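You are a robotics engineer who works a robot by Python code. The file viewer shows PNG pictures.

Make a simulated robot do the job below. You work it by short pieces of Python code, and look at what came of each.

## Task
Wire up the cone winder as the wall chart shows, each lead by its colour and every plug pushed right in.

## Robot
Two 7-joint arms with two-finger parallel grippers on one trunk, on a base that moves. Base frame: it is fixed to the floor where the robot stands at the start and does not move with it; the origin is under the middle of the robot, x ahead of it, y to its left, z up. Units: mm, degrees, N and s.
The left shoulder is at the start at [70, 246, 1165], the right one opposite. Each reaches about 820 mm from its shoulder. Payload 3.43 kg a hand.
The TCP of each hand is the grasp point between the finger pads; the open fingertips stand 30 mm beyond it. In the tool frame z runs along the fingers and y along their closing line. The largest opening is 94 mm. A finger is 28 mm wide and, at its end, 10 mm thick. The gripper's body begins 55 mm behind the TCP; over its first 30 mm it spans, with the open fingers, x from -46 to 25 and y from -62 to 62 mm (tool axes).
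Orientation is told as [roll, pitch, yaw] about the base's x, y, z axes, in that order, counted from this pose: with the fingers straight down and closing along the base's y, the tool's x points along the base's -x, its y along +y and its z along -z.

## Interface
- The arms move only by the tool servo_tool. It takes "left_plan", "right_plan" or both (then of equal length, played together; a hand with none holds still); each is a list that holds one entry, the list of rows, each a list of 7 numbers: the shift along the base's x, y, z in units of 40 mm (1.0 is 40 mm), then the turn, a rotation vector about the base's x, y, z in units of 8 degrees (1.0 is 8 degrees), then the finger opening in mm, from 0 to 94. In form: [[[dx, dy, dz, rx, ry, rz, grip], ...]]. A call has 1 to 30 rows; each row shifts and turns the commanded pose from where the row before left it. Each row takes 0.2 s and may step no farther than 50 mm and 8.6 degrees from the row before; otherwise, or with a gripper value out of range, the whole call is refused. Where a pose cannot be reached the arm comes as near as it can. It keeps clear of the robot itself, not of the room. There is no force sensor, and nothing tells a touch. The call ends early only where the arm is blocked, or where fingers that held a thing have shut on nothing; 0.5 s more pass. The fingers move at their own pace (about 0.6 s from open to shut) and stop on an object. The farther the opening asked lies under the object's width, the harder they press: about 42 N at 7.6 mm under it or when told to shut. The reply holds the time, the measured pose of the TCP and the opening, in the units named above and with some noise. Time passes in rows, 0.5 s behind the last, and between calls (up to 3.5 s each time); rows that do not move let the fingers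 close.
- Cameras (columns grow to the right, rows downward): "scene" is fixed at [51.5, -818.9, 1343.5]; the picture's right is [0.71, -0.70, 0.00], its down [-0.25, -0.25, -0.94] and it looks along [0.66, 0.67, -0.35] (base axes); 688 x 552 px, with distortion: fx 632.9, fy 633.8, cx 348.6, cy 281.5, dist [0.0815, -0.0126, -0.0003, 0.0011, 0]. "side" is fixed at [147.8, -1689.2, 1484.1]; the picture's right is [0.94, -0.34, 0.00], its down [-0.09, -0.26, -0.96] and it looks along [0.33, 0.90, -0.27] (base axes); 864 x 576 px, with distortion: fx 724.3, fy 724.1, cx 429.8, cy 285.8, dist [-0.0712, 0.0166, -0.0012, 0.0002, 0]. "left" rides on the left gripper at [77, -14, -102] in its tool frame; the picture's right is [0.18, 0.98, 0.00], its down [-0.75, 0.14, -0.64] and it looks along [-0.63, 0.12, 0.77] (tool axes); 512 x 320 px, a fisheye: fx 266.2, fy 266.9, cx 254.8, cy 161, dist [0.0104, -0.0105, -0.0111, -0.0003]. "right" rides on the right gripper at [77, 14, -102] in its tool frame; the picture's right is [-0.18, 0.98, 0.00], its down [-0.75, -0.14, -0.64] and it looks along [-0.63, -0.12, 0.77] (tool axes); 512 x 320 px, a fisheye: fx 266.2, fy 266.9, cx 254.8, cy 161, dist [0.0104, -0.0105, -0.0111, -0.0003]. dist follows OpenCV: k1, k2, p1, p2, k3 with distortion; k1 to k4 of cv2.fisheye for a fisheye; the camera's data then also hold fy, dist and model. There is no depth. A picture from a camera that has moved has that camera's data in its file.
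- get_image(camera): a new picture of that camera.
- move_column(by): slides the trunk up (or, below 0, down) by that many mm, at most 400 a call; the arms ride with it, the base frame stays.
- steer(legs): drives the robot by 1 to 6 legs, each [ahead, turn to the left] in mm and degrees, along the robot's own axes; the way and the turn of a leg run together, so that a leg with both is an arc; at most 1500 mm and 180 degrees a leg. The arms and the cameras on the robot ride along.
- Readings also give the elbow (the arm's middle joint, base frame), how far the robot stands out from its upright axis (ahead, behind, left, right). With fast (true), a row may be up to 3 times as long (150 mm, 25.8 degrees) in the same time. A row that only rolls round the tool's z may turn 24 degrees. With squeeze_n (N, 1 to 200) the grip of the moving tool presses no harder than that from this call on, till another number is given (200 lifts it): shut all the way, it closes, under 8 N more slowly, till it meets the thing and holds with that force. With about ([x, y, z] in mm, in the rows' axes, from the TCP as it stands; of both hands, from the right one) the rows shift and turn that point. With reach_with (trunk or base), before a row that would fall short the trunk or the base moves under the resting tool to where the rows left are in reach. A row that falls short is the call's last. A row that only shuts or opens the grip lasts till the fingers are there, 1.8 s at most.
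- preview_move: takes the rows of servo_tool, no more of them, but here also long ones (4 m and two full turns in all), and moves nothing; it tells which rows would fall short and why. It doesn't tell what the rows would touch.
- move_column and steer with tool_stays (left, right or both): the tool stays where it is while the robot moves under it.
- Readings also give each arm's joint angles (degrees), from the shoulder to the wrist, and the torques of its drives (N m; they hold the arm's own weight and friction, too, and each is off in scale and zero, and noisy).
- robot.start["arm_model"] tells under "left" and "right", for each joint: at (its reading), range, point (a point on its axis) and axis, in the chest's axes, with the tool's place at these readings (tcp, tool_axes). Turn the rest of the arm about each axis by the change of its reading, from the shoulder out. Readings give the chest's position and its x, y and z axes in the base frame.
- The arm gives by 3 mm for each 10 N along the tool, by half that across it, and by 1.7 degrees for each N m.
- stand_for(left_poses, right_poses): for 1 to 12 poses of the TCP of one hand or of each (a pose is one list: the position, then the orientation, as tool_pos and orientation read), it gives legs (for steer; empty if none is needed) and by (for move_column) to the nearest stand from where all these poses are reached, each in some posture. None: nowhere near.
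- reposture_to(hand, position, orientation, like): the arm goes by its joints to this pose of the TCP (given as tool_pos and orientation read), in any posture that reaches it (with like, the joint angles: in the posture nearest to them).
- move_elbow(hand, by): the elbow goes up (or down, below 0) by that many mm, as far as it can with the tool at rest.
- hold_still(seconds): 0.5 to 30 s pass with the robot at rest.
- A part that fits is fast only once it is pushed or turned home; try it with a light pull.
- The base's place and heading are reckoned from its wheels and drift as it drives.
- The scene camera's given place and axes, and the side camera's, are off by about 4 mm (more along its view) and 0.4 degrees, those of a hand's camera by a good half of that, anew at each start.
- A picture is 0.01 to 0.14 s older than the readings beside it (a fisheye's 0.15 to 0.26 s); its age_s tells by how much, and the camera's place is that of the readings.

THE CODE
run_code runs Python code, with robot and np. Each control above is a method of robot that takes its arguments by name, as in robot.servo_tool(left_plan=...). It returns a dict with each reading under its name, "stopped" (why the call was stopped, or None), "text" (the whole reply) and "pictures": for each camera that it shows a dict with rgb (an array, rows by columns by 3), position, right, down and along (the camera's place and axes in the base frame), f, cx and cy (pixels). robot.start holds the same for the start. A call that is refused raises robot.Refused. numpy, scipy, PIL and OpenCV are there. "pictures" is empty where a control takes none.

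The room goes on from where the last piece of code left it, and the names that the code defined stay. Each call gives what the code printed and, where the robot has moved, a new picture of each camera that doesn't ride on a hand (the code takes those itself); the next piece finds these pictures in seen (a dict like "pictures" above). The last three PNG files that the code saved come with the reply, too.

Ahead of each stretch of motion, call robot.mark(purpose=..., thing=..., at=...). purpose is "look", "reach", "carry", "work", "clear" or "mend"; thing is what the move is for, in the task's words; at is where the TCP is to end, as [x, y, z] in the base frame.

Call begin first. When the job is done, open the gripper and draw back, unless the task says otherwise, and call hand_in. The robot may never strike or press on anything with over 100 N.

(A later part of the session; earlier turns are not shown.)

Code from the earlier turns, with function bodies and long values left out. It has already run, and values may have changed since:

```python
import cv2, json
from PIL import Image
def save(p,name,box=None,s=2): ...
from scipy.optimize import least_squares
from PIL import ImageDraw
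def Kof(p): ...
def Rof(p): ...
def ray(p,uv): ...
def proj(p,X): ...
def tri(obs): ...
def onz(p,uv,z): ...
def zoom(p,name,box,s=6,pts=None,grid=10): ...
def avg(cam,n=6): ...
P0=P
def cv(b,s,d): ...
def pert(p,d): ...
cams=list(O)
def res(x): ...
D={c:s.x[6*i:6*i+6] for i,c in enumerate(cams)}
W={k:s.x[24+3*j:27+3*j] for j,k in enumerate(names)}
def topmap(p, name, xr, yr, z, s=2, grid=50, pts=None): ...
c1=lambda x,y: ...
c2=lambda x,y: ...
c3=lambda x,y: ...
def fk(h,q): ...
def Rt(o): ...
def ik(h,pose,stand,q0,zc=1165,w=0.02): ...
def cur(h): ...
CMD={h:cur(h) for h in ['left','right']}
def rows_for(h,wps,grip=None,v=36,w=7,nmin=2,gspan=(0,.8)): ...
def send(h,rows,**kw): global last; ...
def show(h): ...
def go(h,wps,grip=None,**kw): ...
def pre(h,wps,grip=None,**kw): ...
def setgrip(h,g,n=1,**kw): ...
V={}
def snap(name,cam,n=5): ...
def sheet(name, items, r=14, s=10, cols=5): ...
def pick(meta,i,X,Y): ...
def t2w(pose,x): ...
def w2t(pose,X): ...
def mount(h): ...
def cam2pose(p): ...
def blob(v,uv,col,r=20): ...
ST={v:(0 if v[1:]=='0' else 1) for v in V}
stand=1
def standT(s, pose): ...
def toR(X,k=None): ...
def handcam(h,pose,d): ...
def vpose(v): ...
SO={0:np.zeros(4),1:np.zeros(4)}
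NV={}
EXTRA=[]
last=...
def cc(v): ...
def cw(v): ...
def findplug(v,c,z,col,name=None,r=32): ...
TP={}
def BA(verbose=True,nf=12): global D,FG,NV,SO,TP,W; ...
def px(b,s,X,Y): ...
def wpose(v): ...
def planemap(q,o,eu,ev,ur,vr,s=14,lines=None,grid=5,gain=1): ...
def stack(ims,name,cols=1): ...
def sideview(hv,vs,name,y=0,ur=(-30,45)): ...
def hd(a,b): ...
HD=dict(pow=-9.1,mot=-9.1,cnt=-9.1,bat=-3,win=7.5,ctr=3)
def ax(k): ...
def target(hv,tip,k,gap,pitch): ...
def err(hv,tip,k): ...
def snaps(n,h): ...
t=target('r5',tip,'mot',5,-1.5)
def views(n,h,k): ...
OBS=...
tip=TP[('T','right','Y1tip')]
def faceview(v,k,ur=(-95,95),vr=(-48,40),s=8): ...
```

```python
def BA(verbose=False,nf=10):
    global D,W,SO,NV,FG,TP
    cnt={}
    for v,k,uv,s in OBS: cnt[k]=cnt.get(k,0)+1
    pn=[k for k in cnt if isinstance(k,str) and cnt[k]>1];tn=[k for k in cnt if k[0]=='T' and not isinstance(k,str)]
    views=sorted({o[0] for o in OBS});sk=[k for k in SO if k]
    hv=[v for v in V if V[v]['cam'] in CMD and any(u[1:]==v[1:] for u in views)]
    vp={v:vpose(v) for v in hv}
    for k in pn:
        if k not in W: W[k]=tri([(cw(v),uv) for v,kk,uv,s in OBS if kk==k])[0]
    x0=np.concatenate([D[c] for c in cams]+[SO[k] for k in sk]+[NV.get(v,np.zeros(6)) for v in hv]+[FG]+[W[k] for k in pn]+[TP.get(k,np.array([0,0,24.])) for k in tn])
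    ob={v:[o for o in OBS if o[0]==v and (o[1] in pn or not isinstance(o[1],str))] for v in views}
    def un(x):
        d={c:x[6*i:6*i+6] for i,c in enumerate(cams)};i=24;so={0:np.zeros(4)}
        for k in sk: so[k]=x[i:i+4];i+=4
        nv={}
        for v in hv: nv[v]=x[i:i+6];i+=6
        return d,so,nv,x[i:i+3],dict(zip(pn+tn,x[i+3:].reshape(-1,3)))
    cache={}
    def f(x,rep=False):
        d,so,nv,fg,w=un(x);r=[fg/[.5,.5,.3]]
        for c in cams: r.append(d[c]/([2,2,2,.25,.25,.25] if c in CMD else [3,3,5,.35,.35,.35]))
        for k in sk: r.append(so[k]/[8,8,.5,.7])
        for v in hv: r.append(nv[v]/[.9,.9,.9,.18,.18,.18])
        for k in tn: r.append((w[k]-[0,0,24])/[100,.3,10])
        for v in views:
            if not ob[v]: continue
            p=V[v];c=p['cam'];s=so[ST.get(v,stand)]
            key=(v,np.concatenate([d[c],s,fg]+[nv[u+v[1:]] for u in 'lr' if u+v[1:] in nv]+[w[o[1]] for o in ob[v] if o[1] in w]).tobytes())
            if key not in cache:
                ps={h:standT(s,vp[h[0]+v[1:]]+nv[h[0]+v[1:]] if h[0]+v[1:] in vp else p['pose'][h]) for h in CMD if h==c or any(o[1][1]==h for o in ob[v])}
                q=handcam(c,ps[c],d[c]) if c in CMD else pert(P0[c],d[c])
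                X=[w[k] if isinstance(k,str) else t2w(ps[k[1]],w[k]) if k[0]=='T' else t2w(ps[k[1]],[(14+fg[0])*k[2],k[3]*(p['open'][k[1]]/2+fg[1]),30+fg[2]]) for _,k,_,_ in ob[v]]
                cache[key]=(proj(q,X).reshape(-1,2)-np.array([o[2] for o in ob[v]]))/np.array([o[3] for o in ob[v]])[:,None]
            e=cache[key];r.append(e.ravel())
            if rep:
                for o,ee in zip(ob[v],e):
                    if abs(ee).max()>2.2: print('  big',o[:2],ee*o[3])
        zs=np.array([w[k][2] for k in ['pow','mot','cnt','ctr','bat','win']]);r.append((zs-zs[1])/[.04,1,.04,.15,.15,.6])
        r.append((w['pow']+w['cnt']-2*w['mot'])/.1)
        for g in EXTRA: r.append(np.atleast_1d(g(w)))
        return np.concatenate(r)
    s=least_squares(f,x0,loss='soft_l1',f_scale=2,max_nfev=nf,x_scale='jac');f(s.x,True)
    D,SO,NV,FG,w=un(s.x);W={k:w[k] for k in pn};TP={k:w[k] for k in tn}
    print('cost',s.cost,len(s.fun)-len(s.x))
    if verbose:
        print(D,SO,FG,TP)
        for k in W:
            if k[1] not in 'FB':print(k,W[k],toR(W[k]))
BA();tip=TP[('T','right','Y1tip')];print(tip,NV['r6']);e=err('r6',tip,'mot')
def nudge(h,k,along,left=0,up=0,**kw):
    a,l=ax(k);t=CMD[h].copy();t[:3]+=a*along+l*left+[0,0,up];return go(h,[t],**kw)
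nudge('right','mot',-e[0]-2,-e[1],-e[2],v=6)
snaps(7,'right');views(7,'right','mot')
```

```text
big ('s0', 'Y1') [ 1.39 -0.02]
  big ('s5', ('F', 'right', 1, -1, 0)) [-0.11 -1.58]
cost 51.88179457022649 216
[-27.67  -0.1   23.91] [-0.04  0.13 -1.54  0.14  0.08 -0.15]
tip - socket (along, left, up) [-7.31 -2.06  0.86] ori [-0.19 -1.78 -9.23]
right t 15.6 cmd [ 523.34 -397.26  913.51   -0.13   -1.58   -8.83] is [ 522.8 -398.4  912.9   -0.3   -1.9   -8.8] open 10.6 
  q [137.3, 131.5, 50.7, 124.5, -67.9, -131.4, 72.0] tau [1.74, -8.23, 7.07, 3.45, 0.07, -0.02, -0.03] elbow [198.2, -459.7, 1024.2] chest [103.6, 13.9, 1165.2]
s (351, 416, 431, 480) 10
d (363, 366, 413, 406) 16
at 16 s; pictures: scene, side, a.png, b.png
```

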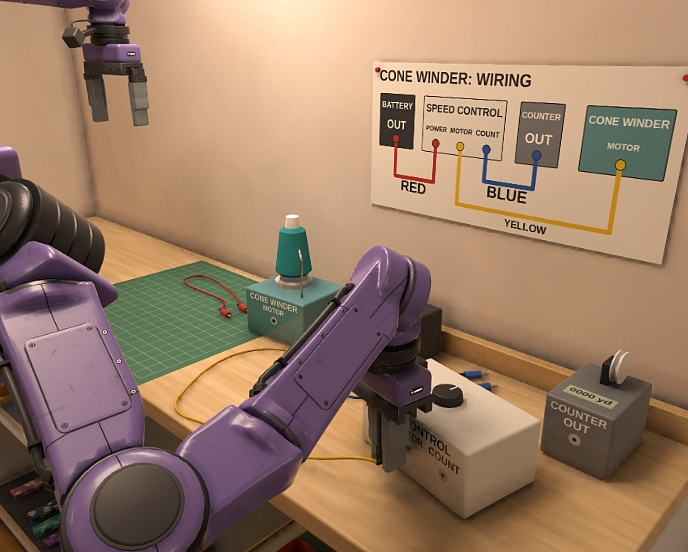

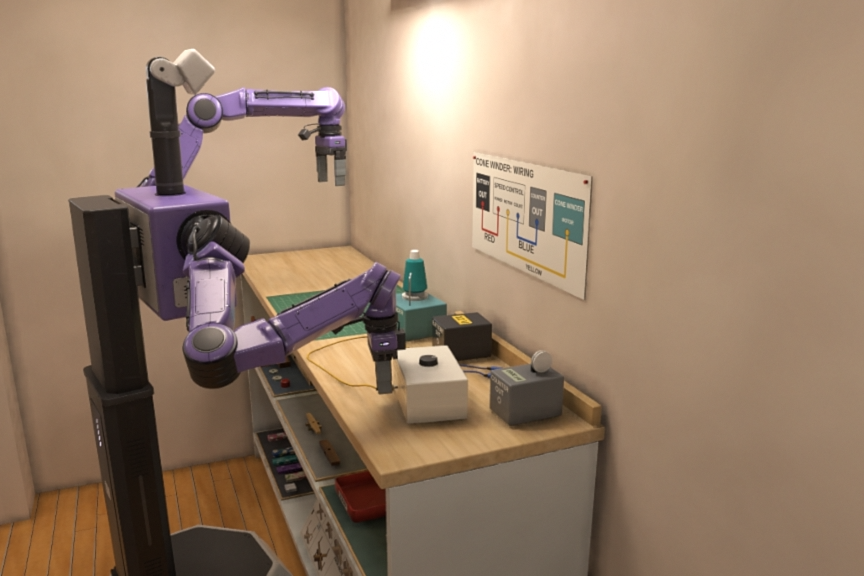

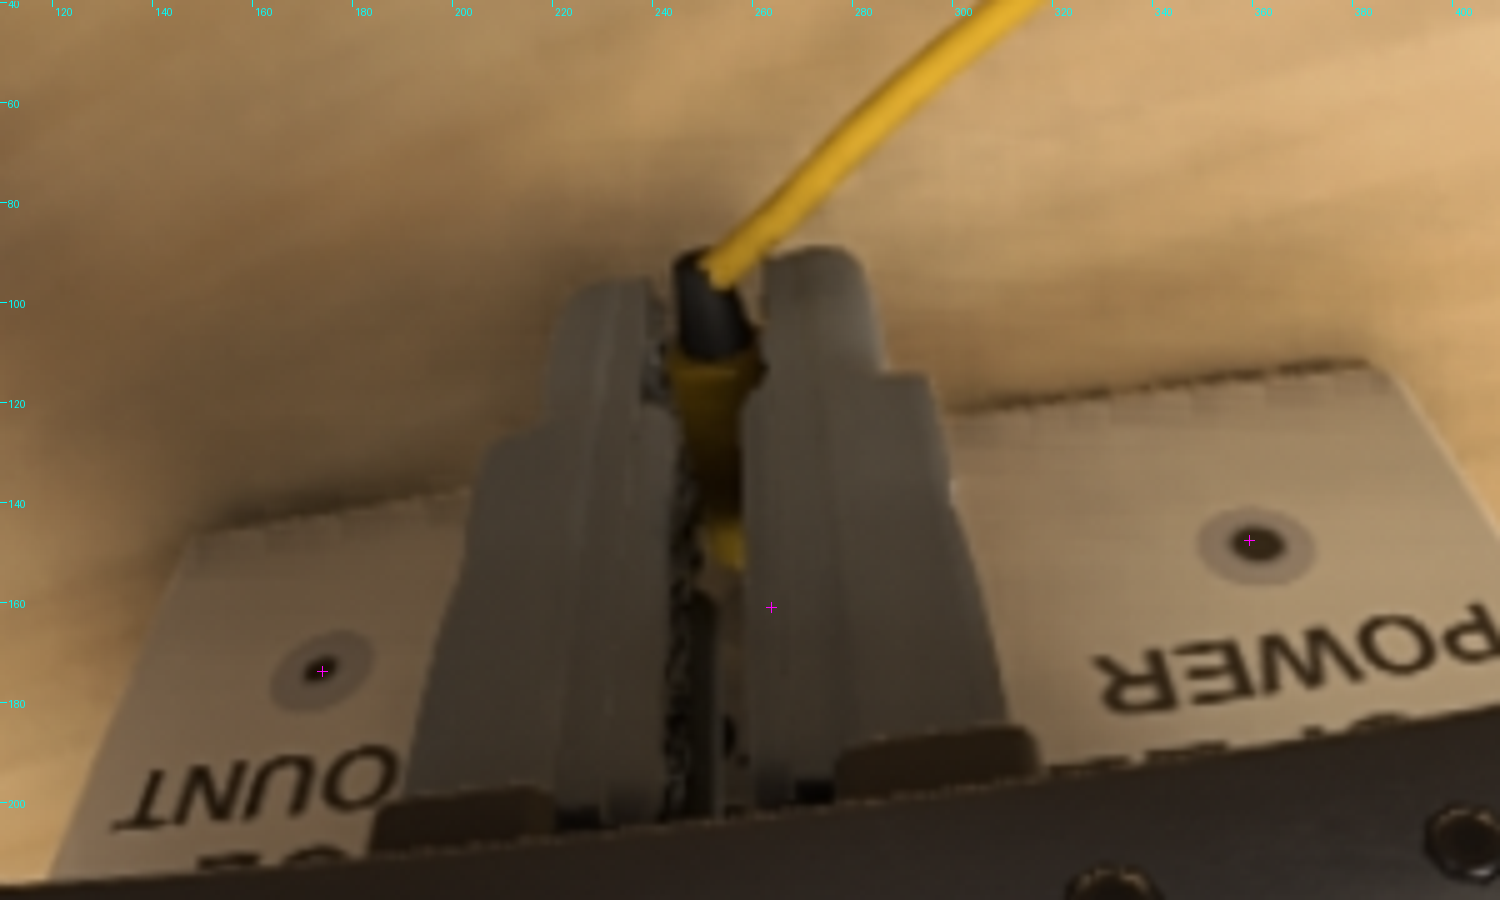

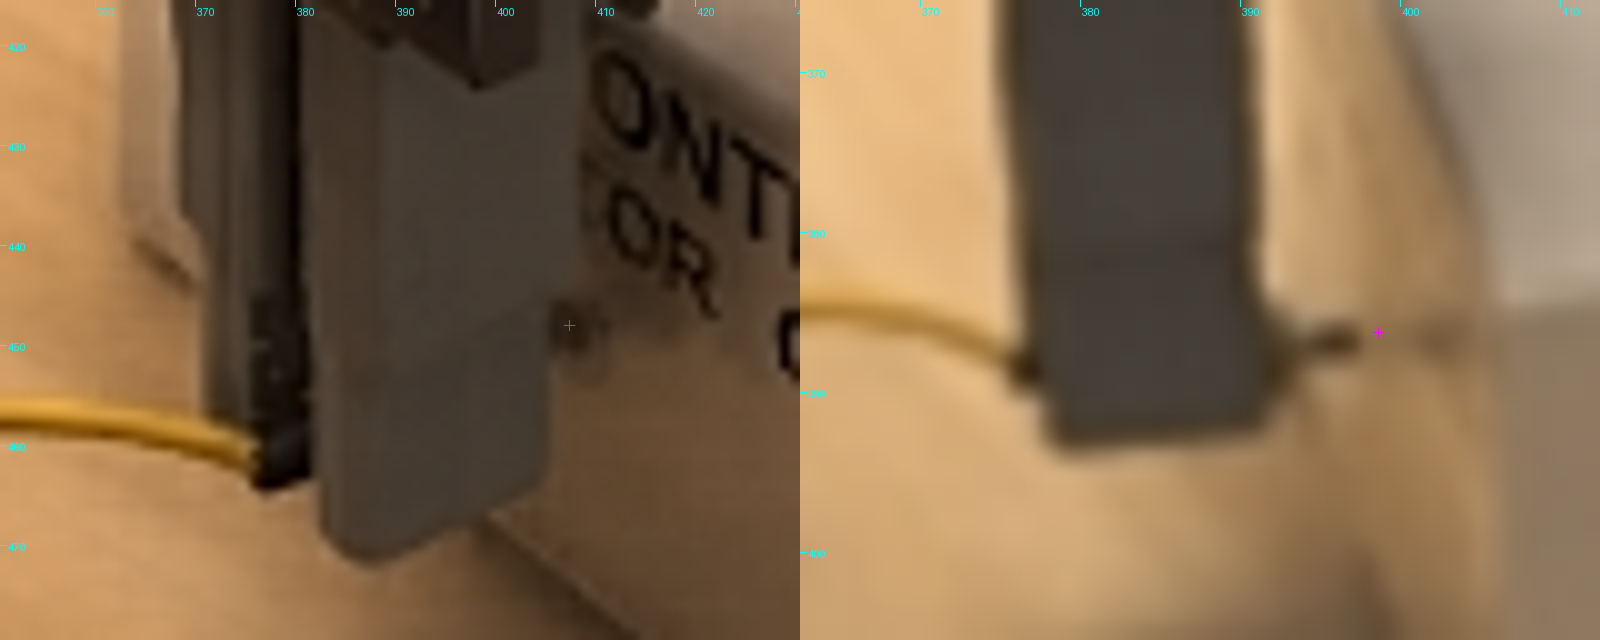

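```python
OBS+=[('r7','pow',px((110,40),5,1256.5,545.5),.3),('r7','cnt',px((110,40),5,321.5,670.5),.3),
('s7',('T','right','Y1tail'),px((351,416),10,265,468),.6),('d7',('T','right','Y1tip'),px((363,366),16,560,335),.4),('s7',('F','right',1,-1,0),px((351,416),10,319,527),.6)]
BA();tip=TP[('T','right','Y1tip')];print(tip,NV['r7']);e=err('r7',tip,'mot')
def force(h,r,ref):
    q=np.array(r[h+'_joint angles']);a,B,_=fk(h,q);J=np.zeros((3,7));pt=a+B@[-20,0,24]
    for i in range(7):
        d=q.copy();d[i]+=.01;a2,B2,_=fk(h,d);J[:,i]=(a2+B2@[-20,0,24]-pt)/np.radians(.01)/1000
    dt=np.array(r[h+'_joint torques'])-ref[h+'_joint torques'];w=1/np.array([.6,.6,.4,.4,.12,.12,.12])
    F=np.linalg.lstsq(J.T*w[:,None],dt*w,rcond=None)[0];return np.array(r['chest axes']).T@F
ref=last
```

```text
big ('s0', 'Y1') [ 1.42 -0.03]
  big ('s5', ('F', 'right', 1, -1, 0)) [-0.05 -1.79]
cost 55.20334114618416 226
[-27.59  -0.11  24.09] [ 0.13 -0.35 -0.54 -0.15  0.05  0.14]
tip - socket (along, left, up) [-2.28 -0.27 -0.18] ori [-0.48 -1.86 -9.02]
at 16 s; pictures: none, as the robot has not moved
```

```python
robot.mark(purpose='work',thing='yellow plug into the speed control MOTOR socket',at=[535,-400,913])
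nudge('right','mot',8,.25,.15,v=4)
print('F',force('right',last,ref))
snaps(8,'right');views(8,'right','mot')
```

```text
right t 16.8 cmd [ 531.28 -398.27  913.66   -0.13   -1.58   -8.83] is [ 530.1 -399.9  912.3   -0.2   -1.5   -9. ] open 10.6 
  q [137.9, 129.6, 49.7, 122.8, -67.6, -130.7, 71.9] tau [3.42, -9.21, 7.81, 2.93, -0.4, 0.26, 0.02] elbow [207.9, -459.9, 1026.7] chest [103.1, 14.6, 1164.6]
F [ 5.63 -1.   -0.67]
s (351, 416, 431, 480) 10
d (363, 366, 413, 406) 16
at 17 s; pictures: scene, side, a.png, b.png
```

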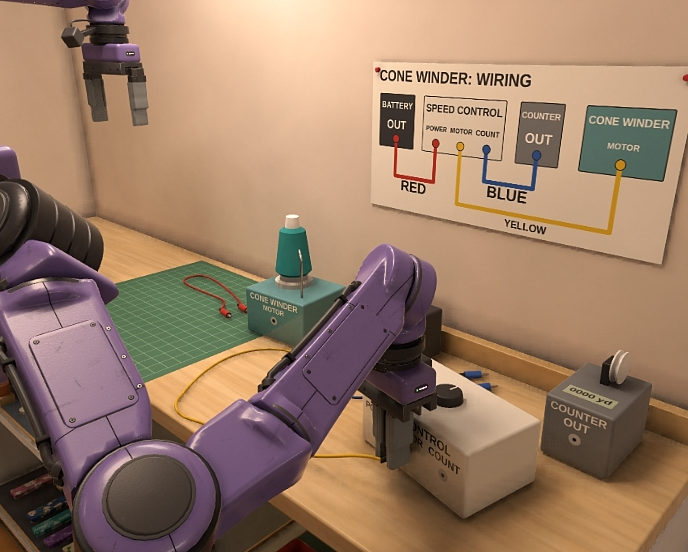

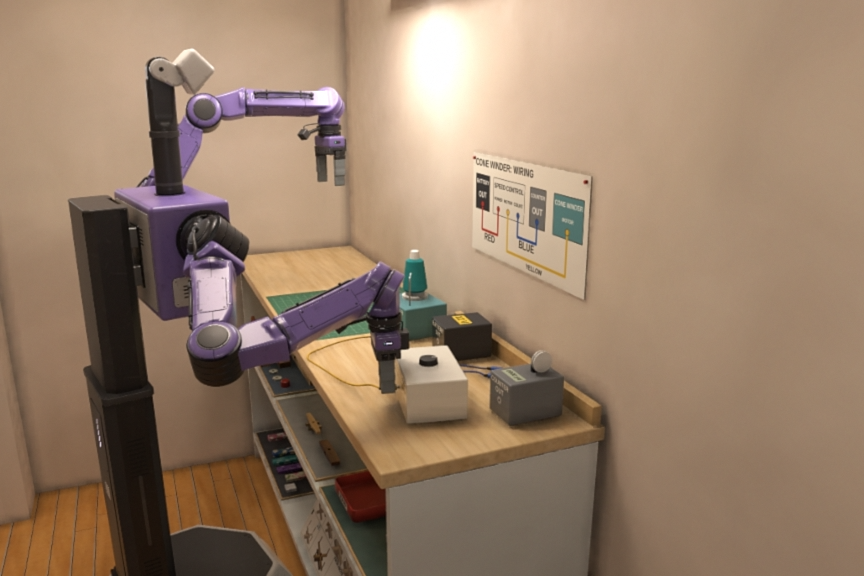

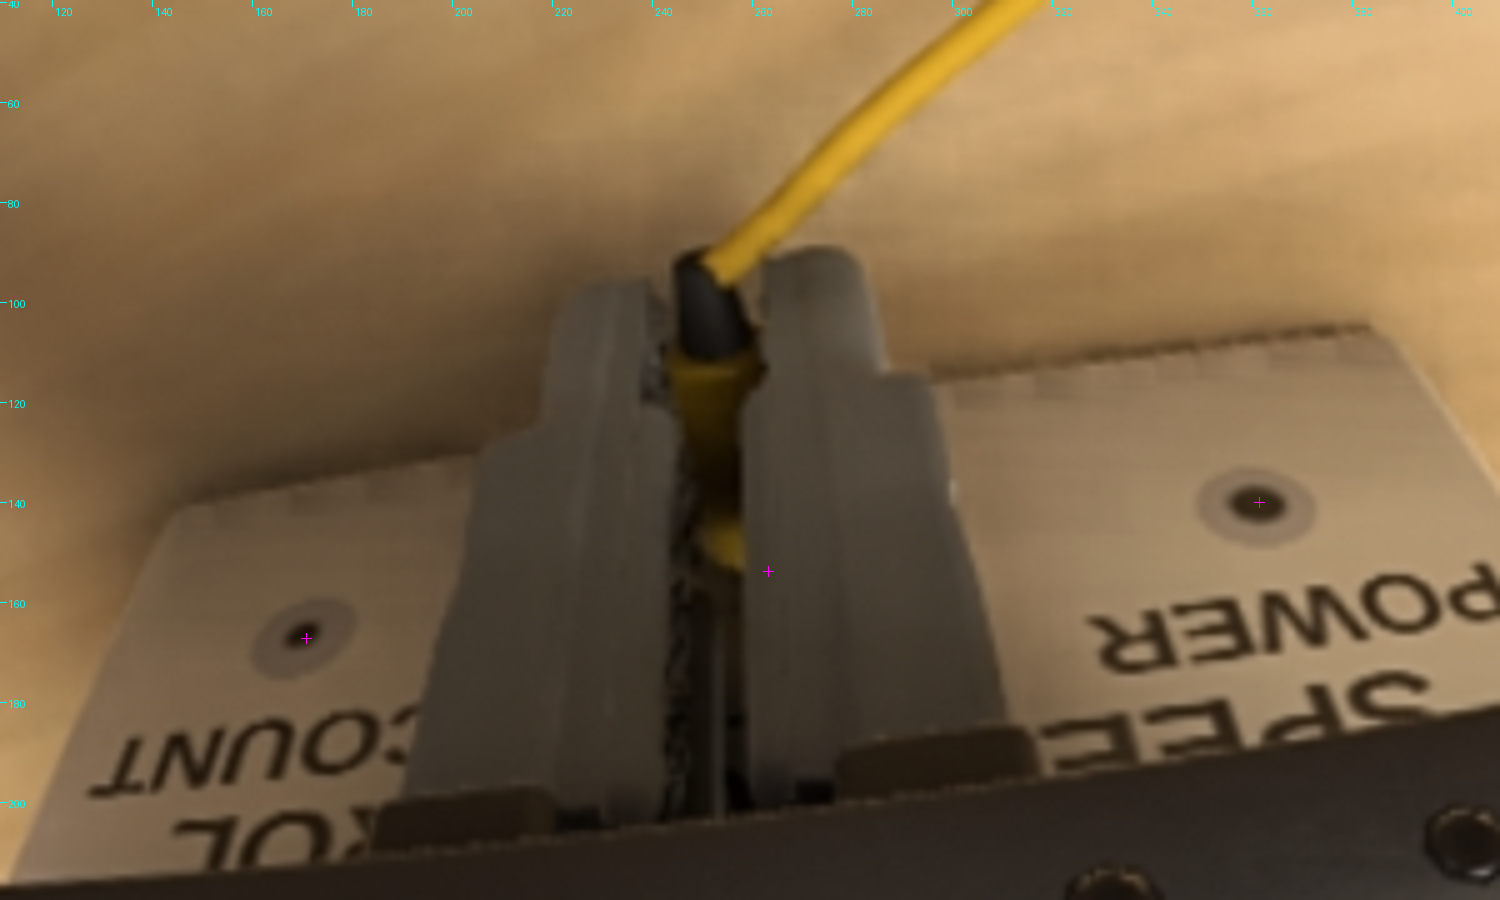

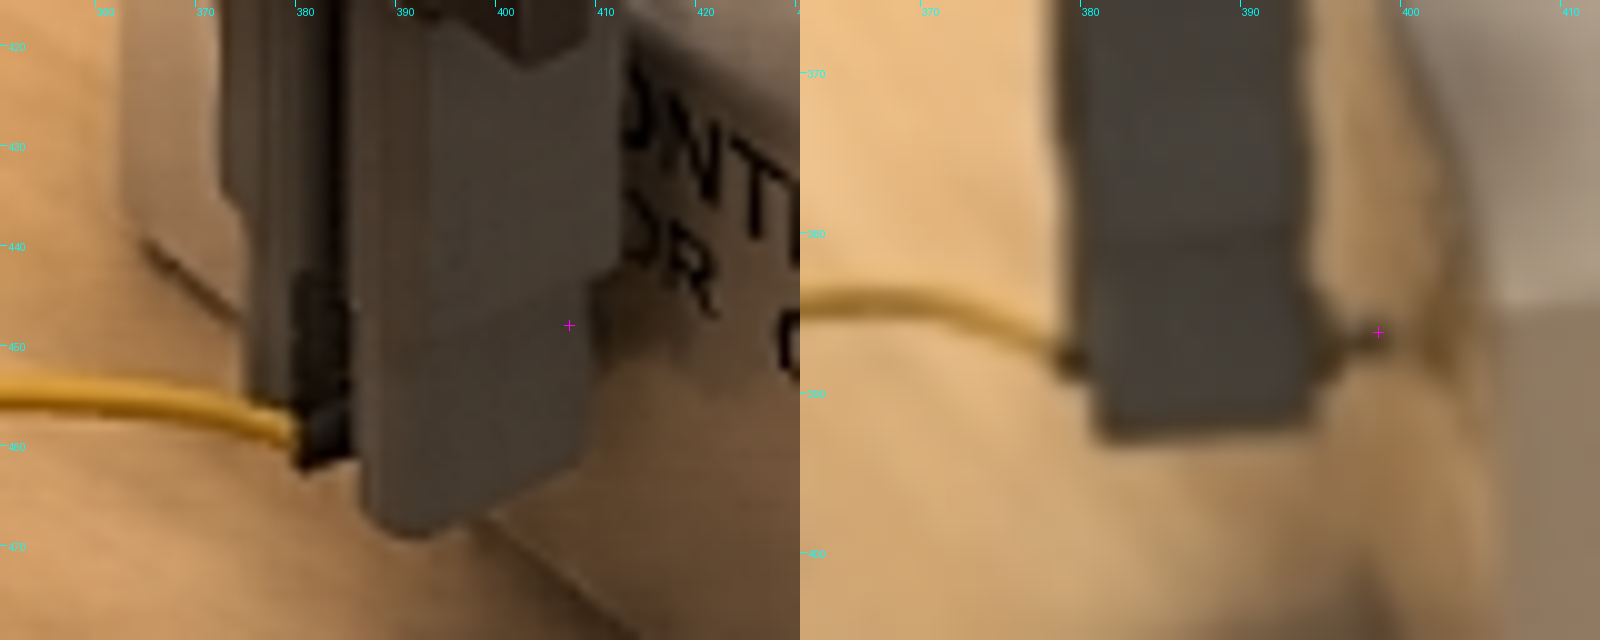

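```python
def sock(v,k,r=7):
    # centre of the dark hole near its predicted place
    q=cw(v);u=proj(q,W[k]);g=q['rgb'].astype(float).sum(2)
    for it in range(3):
        u0,v0=int(round(u[0])),int(round(u[1]));a=g[v0-r:v0+r+1,u0-r:u0+r+1];w=np.clip((np.percentile(a,70)+a.min())/2-a+15,0,30)
        yy,xx=np.mgrid[-r:r+1,-r:r+1];u=np.array([u0+(w*xx).sum()/w.sum(),v0+(w*yy).sum()/w.sum()])
    return tuple(u)
def local(v,obs):
    # pose of one hand view from known points
    h=V[v]['cam'];vp=vpose(v)
    def f(n):
        q=handcam(h,standT(SO[ST.get(v,stand)],vp+n),D[h])
        return np.r_[n/[.9,.9,.9,.18,.18,.18],np.concatenate([(proj(q,W[k])-uv)/.3 for k,uv in obs])]
    NV[v]=least_squares(f,np.zeros(6)).x
local('r8',[(k,sock('r8',k)) for k in ['pow','cnt']]);err('r8',tip,'mot')
nudge('right','mot',8.5,0,0,v=4)
print('F',force('right',last,ref))
snaps(9,'right');local('r9',[(k,sock('r9',k)) for k in ['pow','cnt']]);err('r9',tip,'mot');views(9,'right','mot')
print(sock('s0','cnt',4),sock('s9','cnt',4))
```

```text
tip - socket (along, left, up) [ 3.95 -0.04  0.06] ori [-0.4  -1.55 -8.98]
right t 18.1 cmd [ 539.67 -399.62  913.66   -0.13   -1.58   -8.83] is [ 536.7 -401.3  913.7   -0.3   -1.    -9. ] open 10.6 
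  q [138.6, 127.7, 48.7, 121.0, -67.3, -130.0, 71.9] tau [5.19, -10.56, 8.85, 3.43, -0.78, 0.71, -0.06] elbow [215.7, -464.9, 1034.2] chest [102.8, 13.2, 1165.7]
F [11.17 -1.01  0.5 ]
tip - socket (along, left, up) [ 9.72  0.01 -0.1 ] ori [-0.43 -1.03 -8.98]
s (351, 416, 431, 480) 10
d (363, 366, 413, 406) 16
(np.float64(442.0038167938931), np.float64(474.6793893129771)) (np.float64(442.9896193771626), np.float64(474.5051903114187))
at 18 s; pictures: scene, side, a.png, b.png
```

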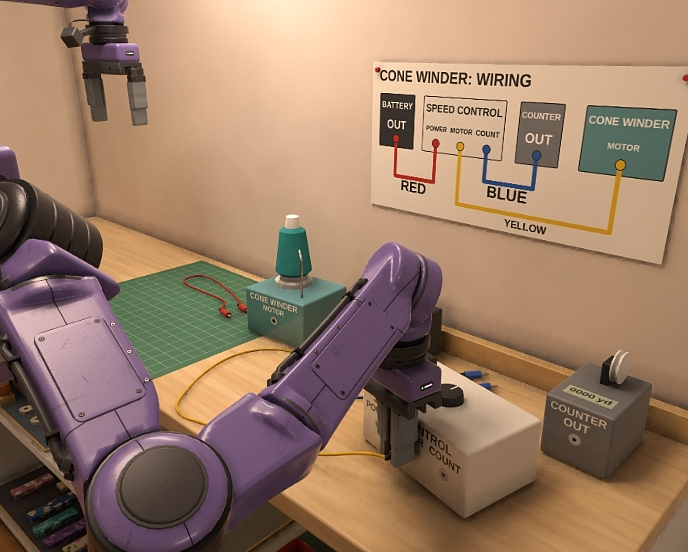

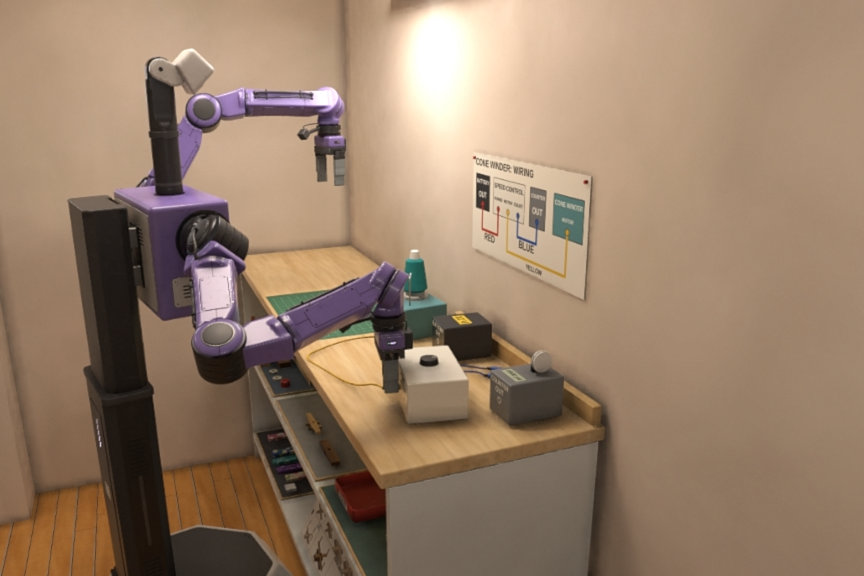

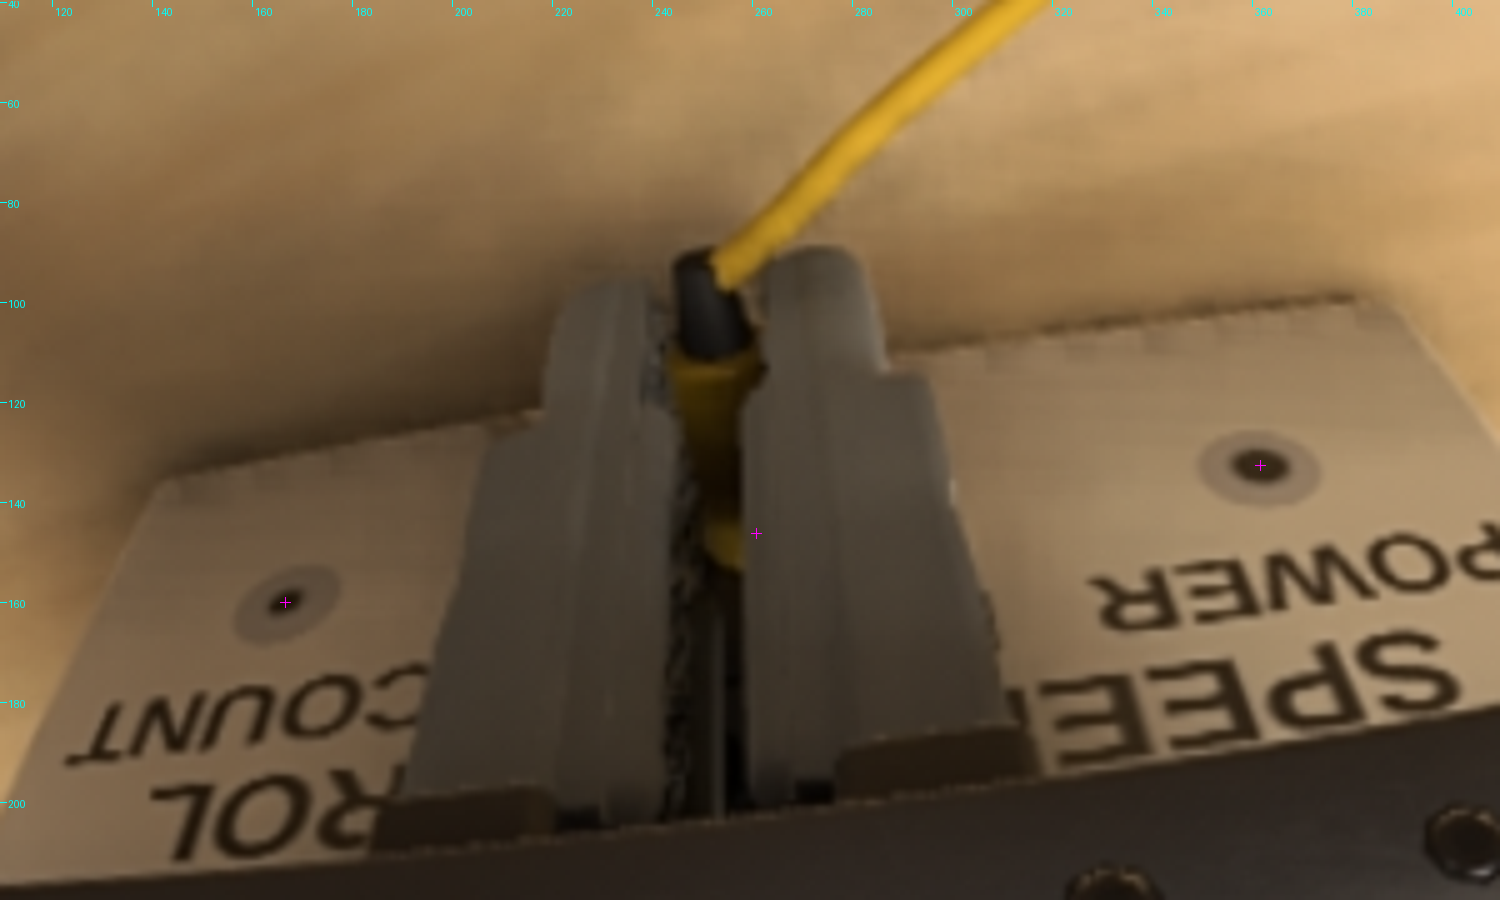

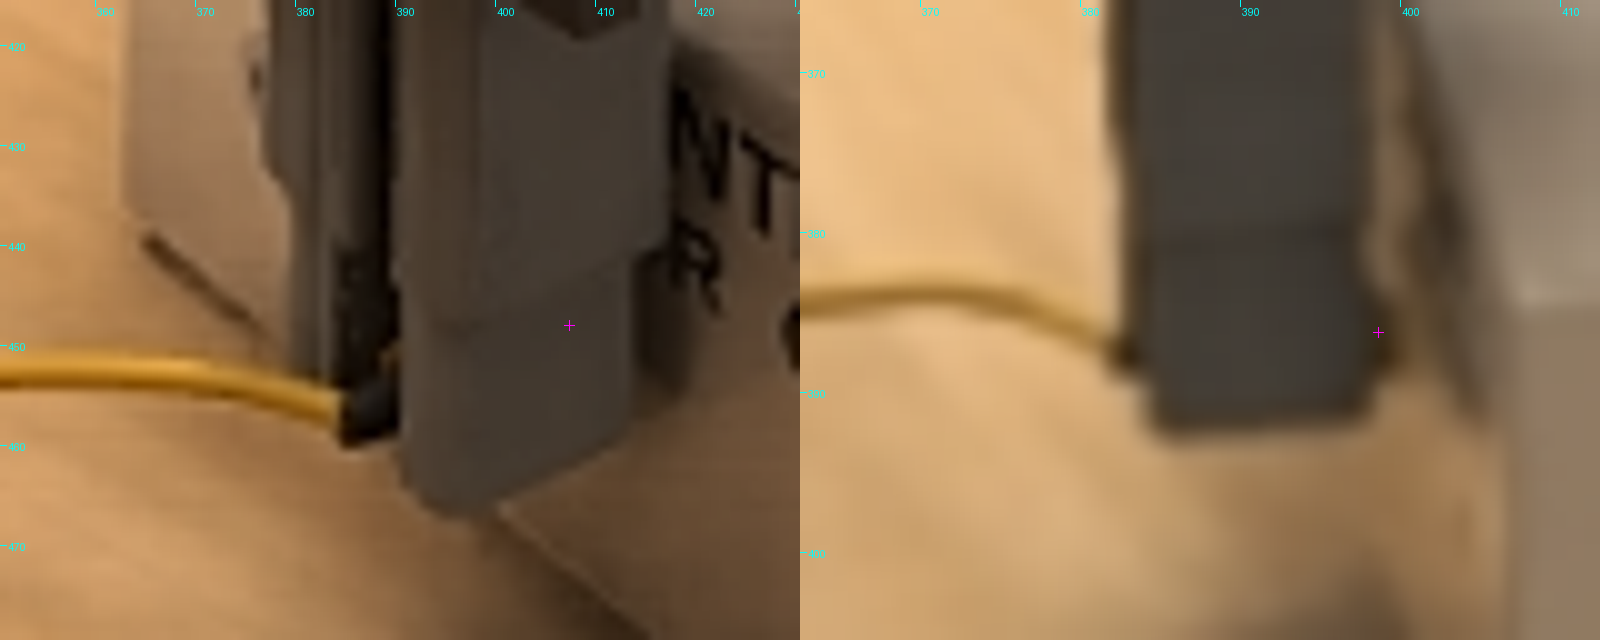

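```python
robot.mark(purpose='work',thing='light pull on the yellow plug in MOTOR',at=[535,-400,913])
nudge('right','mot',-4.2,0,0,v=4)
print('F',force('right',last,ref))
snaps(10,'right');local('r10',[(k,sock('r10',k)) for k in ['pow','cnt']]);err('r10',tip,'mot');views(10,'right','mot')
print(sock('s0','cnt',4),sock('s10','cnt',4))
for v in ['r9','r10']: print([np.array(sock(v,k)) for k in ['pow','cnt']])
```

```text
right t 19.1 cmd [ 535.52 -398.95  913.66   -0.13   -1.58   -8.83] is [ 536.7 -401.2  913.6   -0.4   -1.4   -9. ] open 10.6 
  q [139.0, 128.6, 48.8, 121.8, -67.6, -130.8, 72.4] tau [4.12, -8.75, 7.16, 4.91, 0.45, 0.5, -0.06] elbow [210.4, -461.5, 1027.9] chest [104.6, 12.3, 1164.4]
F [1.87 2.69 2.49]
tip - socket (along, left, up) [ 9.77  0.02 -0.14] ori [-0.55 -1.39 -9.04]
s (351, 416, 431, 480) 10
d (363, 366, 413, 406) 16
(np.float64(442.0038167938931), np.float64(474.6793893129771)) (np.float64(442.9964788732394), np.float64(474.5017605633803))
[array([361.58, 132.78]), array([166.57, 159.91])]
[array([361.66, 132.87]), array([166.61, 159.92])]
at 19 s; pictures: scene, side, a.png, b.png
```

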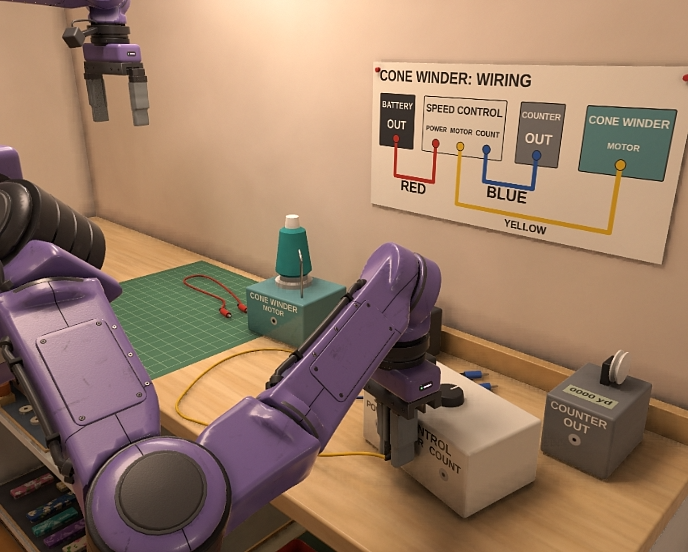

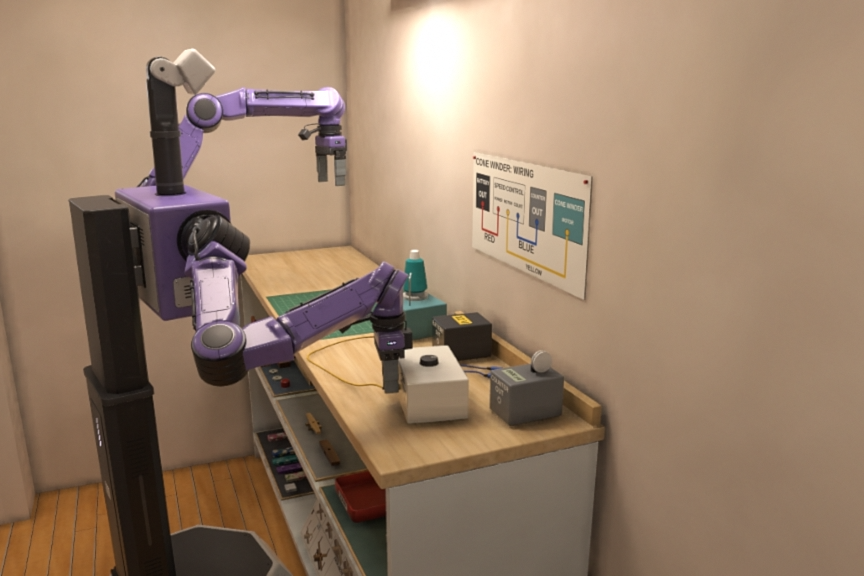

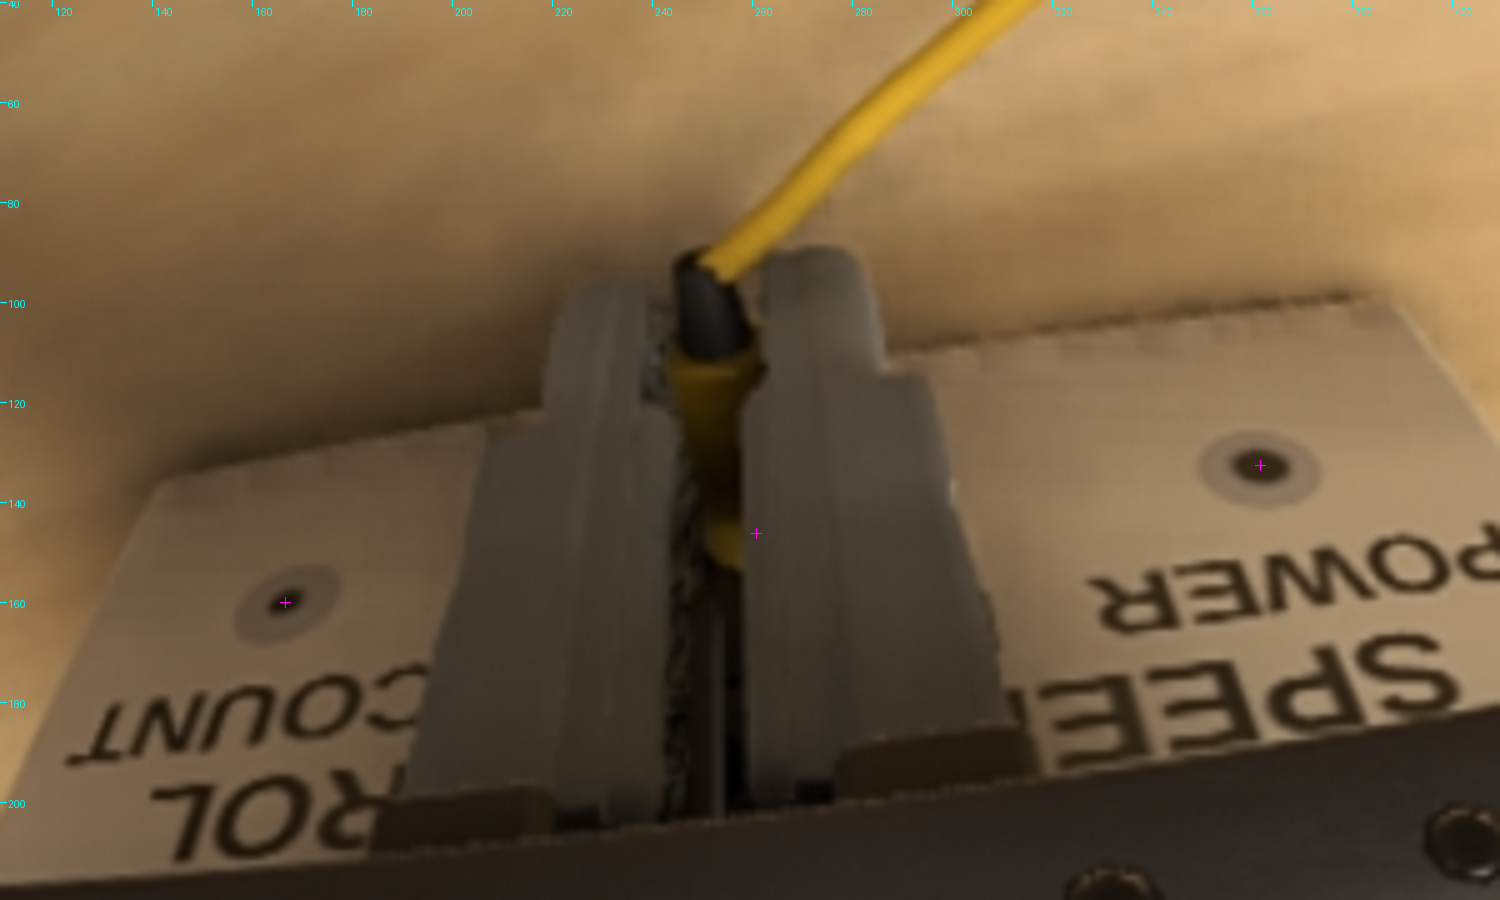

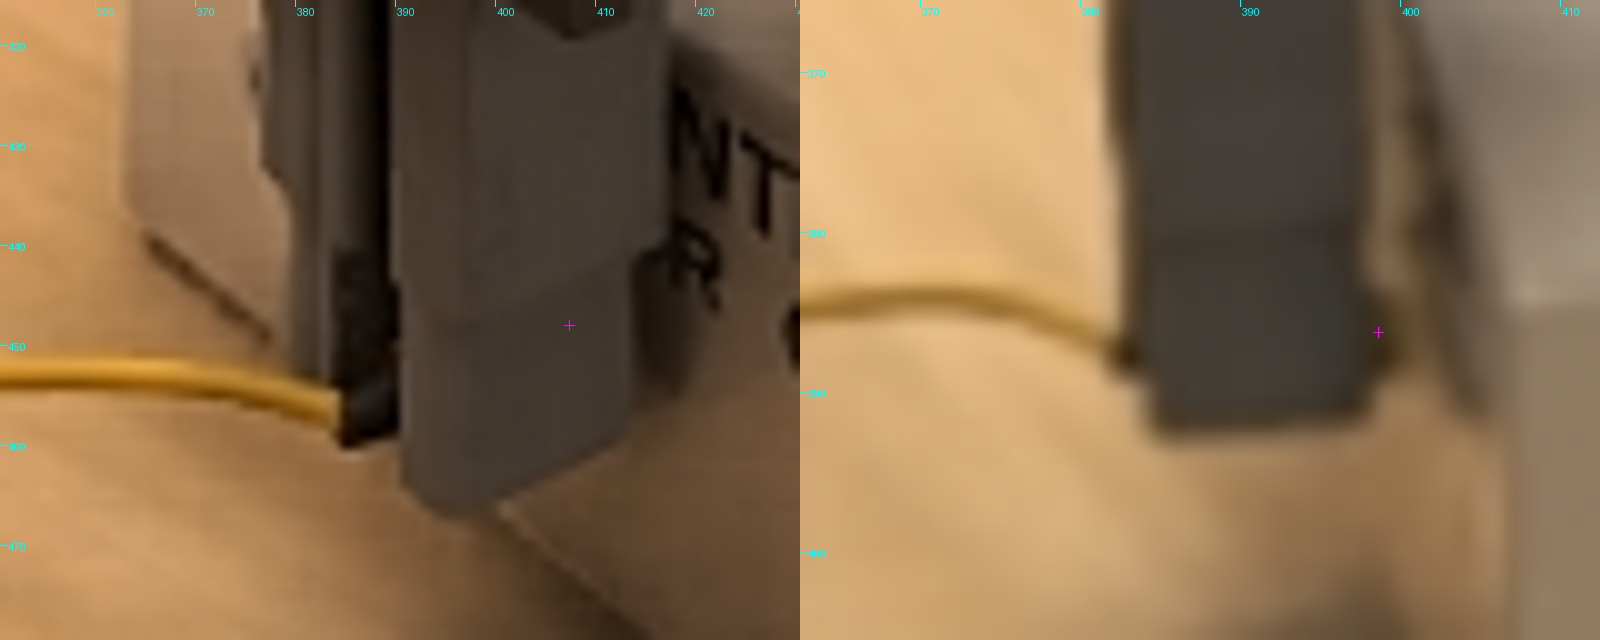

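```python
robot.mark(purpose='clear',thing='yellow plug in MOTOR',at=[525,-397,970])
setgrip('right',30)
snaps(11,'right');views(11,'right','mot')
```

```text
right t 19.9 cmd [ 535.52 -398.95  913.66   -0.13   -1.58   -8.83] is [ 537.2 -398.7  914.2   -0.4   -1.4   -9. ] open 30.4 
  q [139.0, 128.6, 48.8, 121.9, -67.5, -130.8, 72.6] tau [3.06, -7.86, 7.33, 3.55, 0.0, 0.02, -0.05] elbow [210.4, -461.5, 1027.9] chest [104.5, 12.7, 1164.4]
s (351, 416, 431, 480) 10
d (363, 366, 413, 406) 16
at 20 s; pictures: scene, side, a.png, b.png
```

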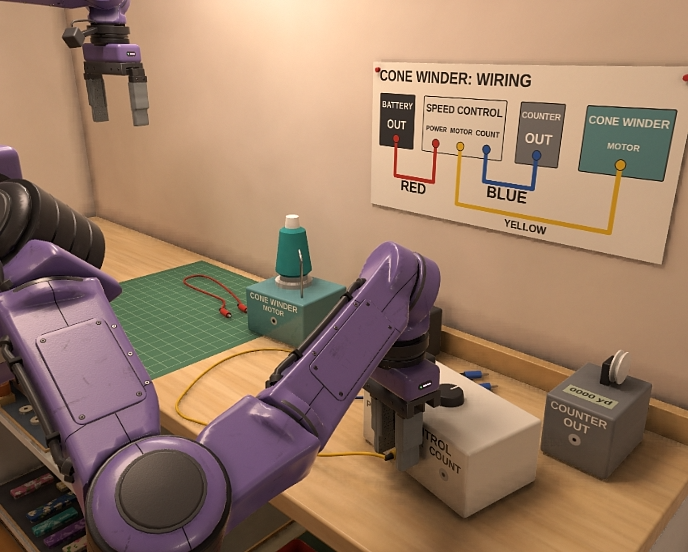

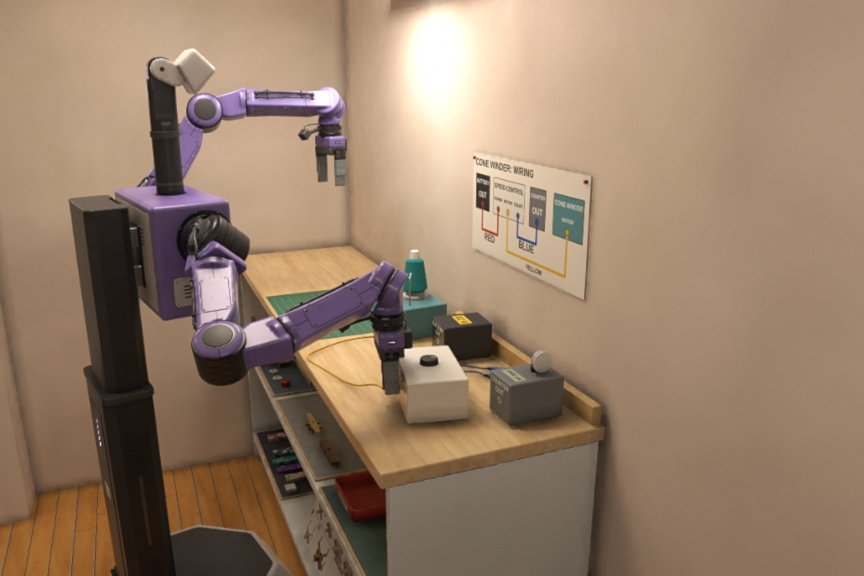

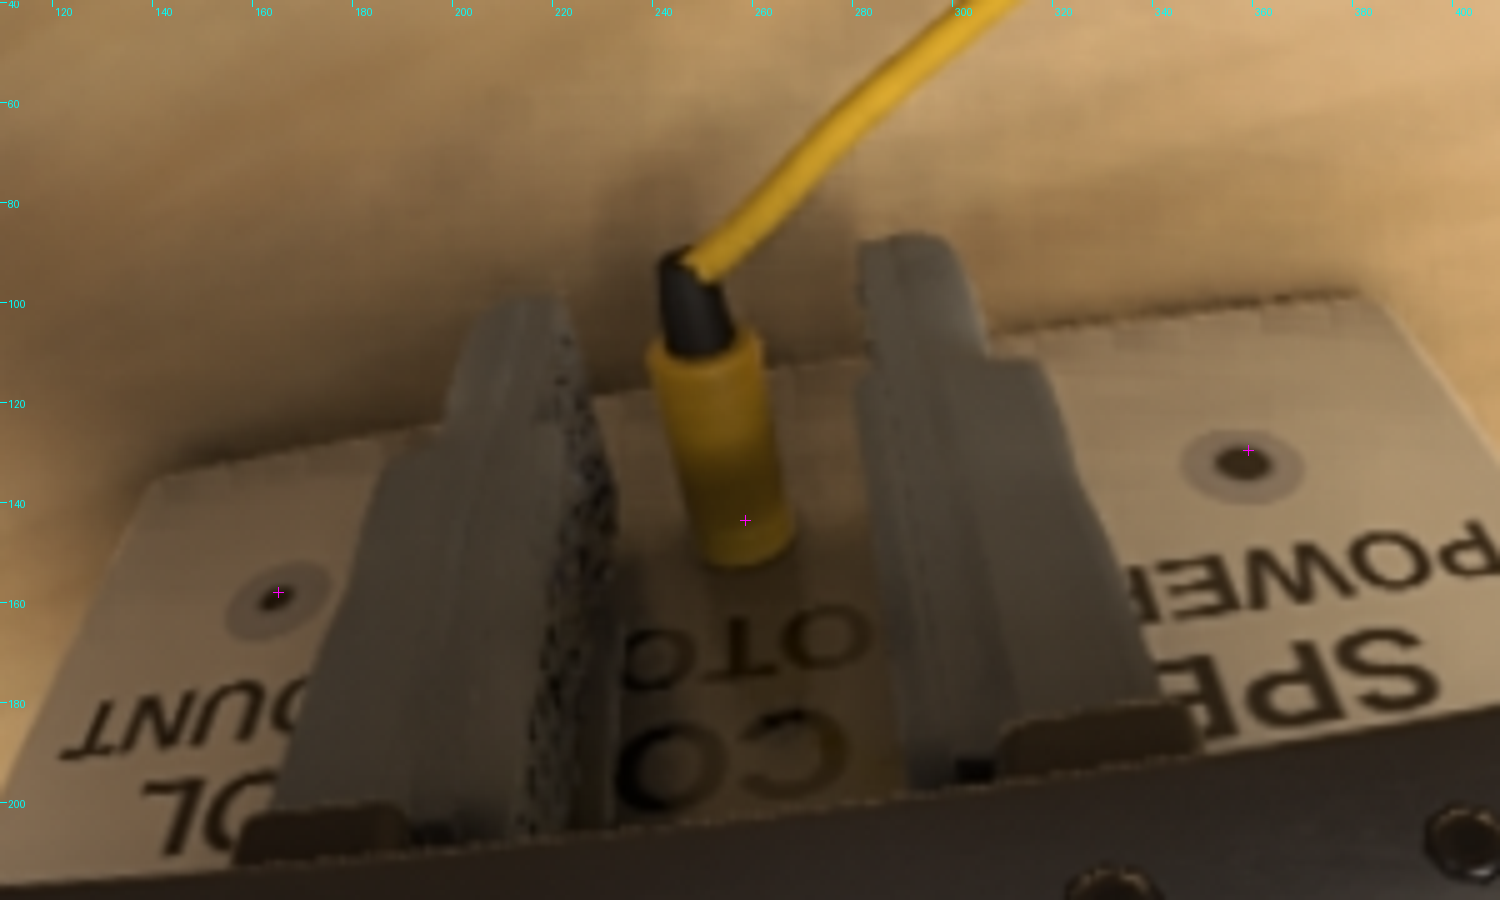

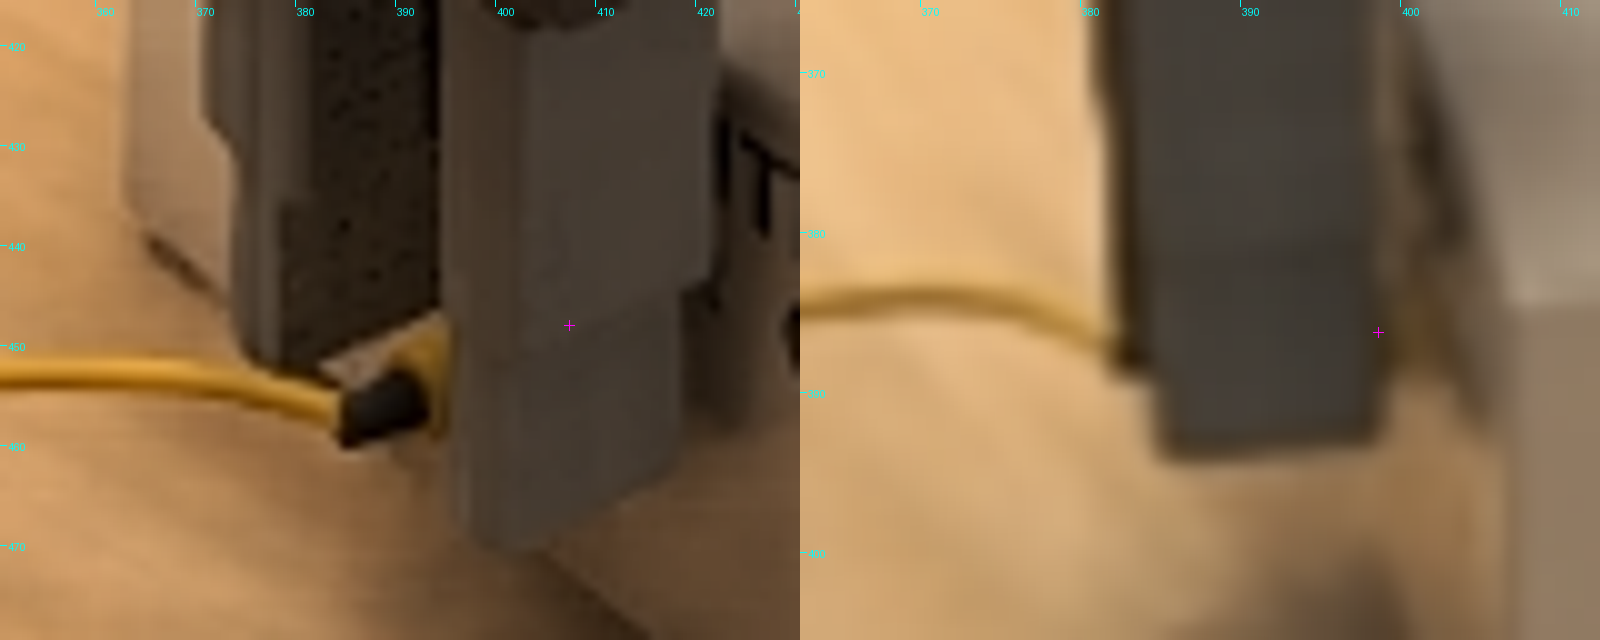

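```python
local('r11',[(k,sock('r11',k)) for k in ['pow','cnt']])
def seat(v,k,name='a.png',R=5.75,ur=(-70,70),s=11):
    im=planemap(cw(v),W[k],-ax(k)[1],np.array([0,0,-1.]),ur,(-26,30),s=s,grid=10,gain=1.9);dr=ImageDraw.Draw(im)
    for rr,col in [(R,(255,0,255)),(7.5,(0,255,0))]:
        for a in np.arange(0,6.28,.35):
            X=(rr*np.cos(a)-ur[0])*s;Y=(rr*np.sin(a)+26)*s;dr.ellipse([X-1,Y-1,X+1,Y+1],fill=col)
    im.save(name)
seat('r11','mot');seat('r11','mot','b.png',ur=(-25,25),s=18)
```

```text
at 20 s; pictures: a.png, b.png
```

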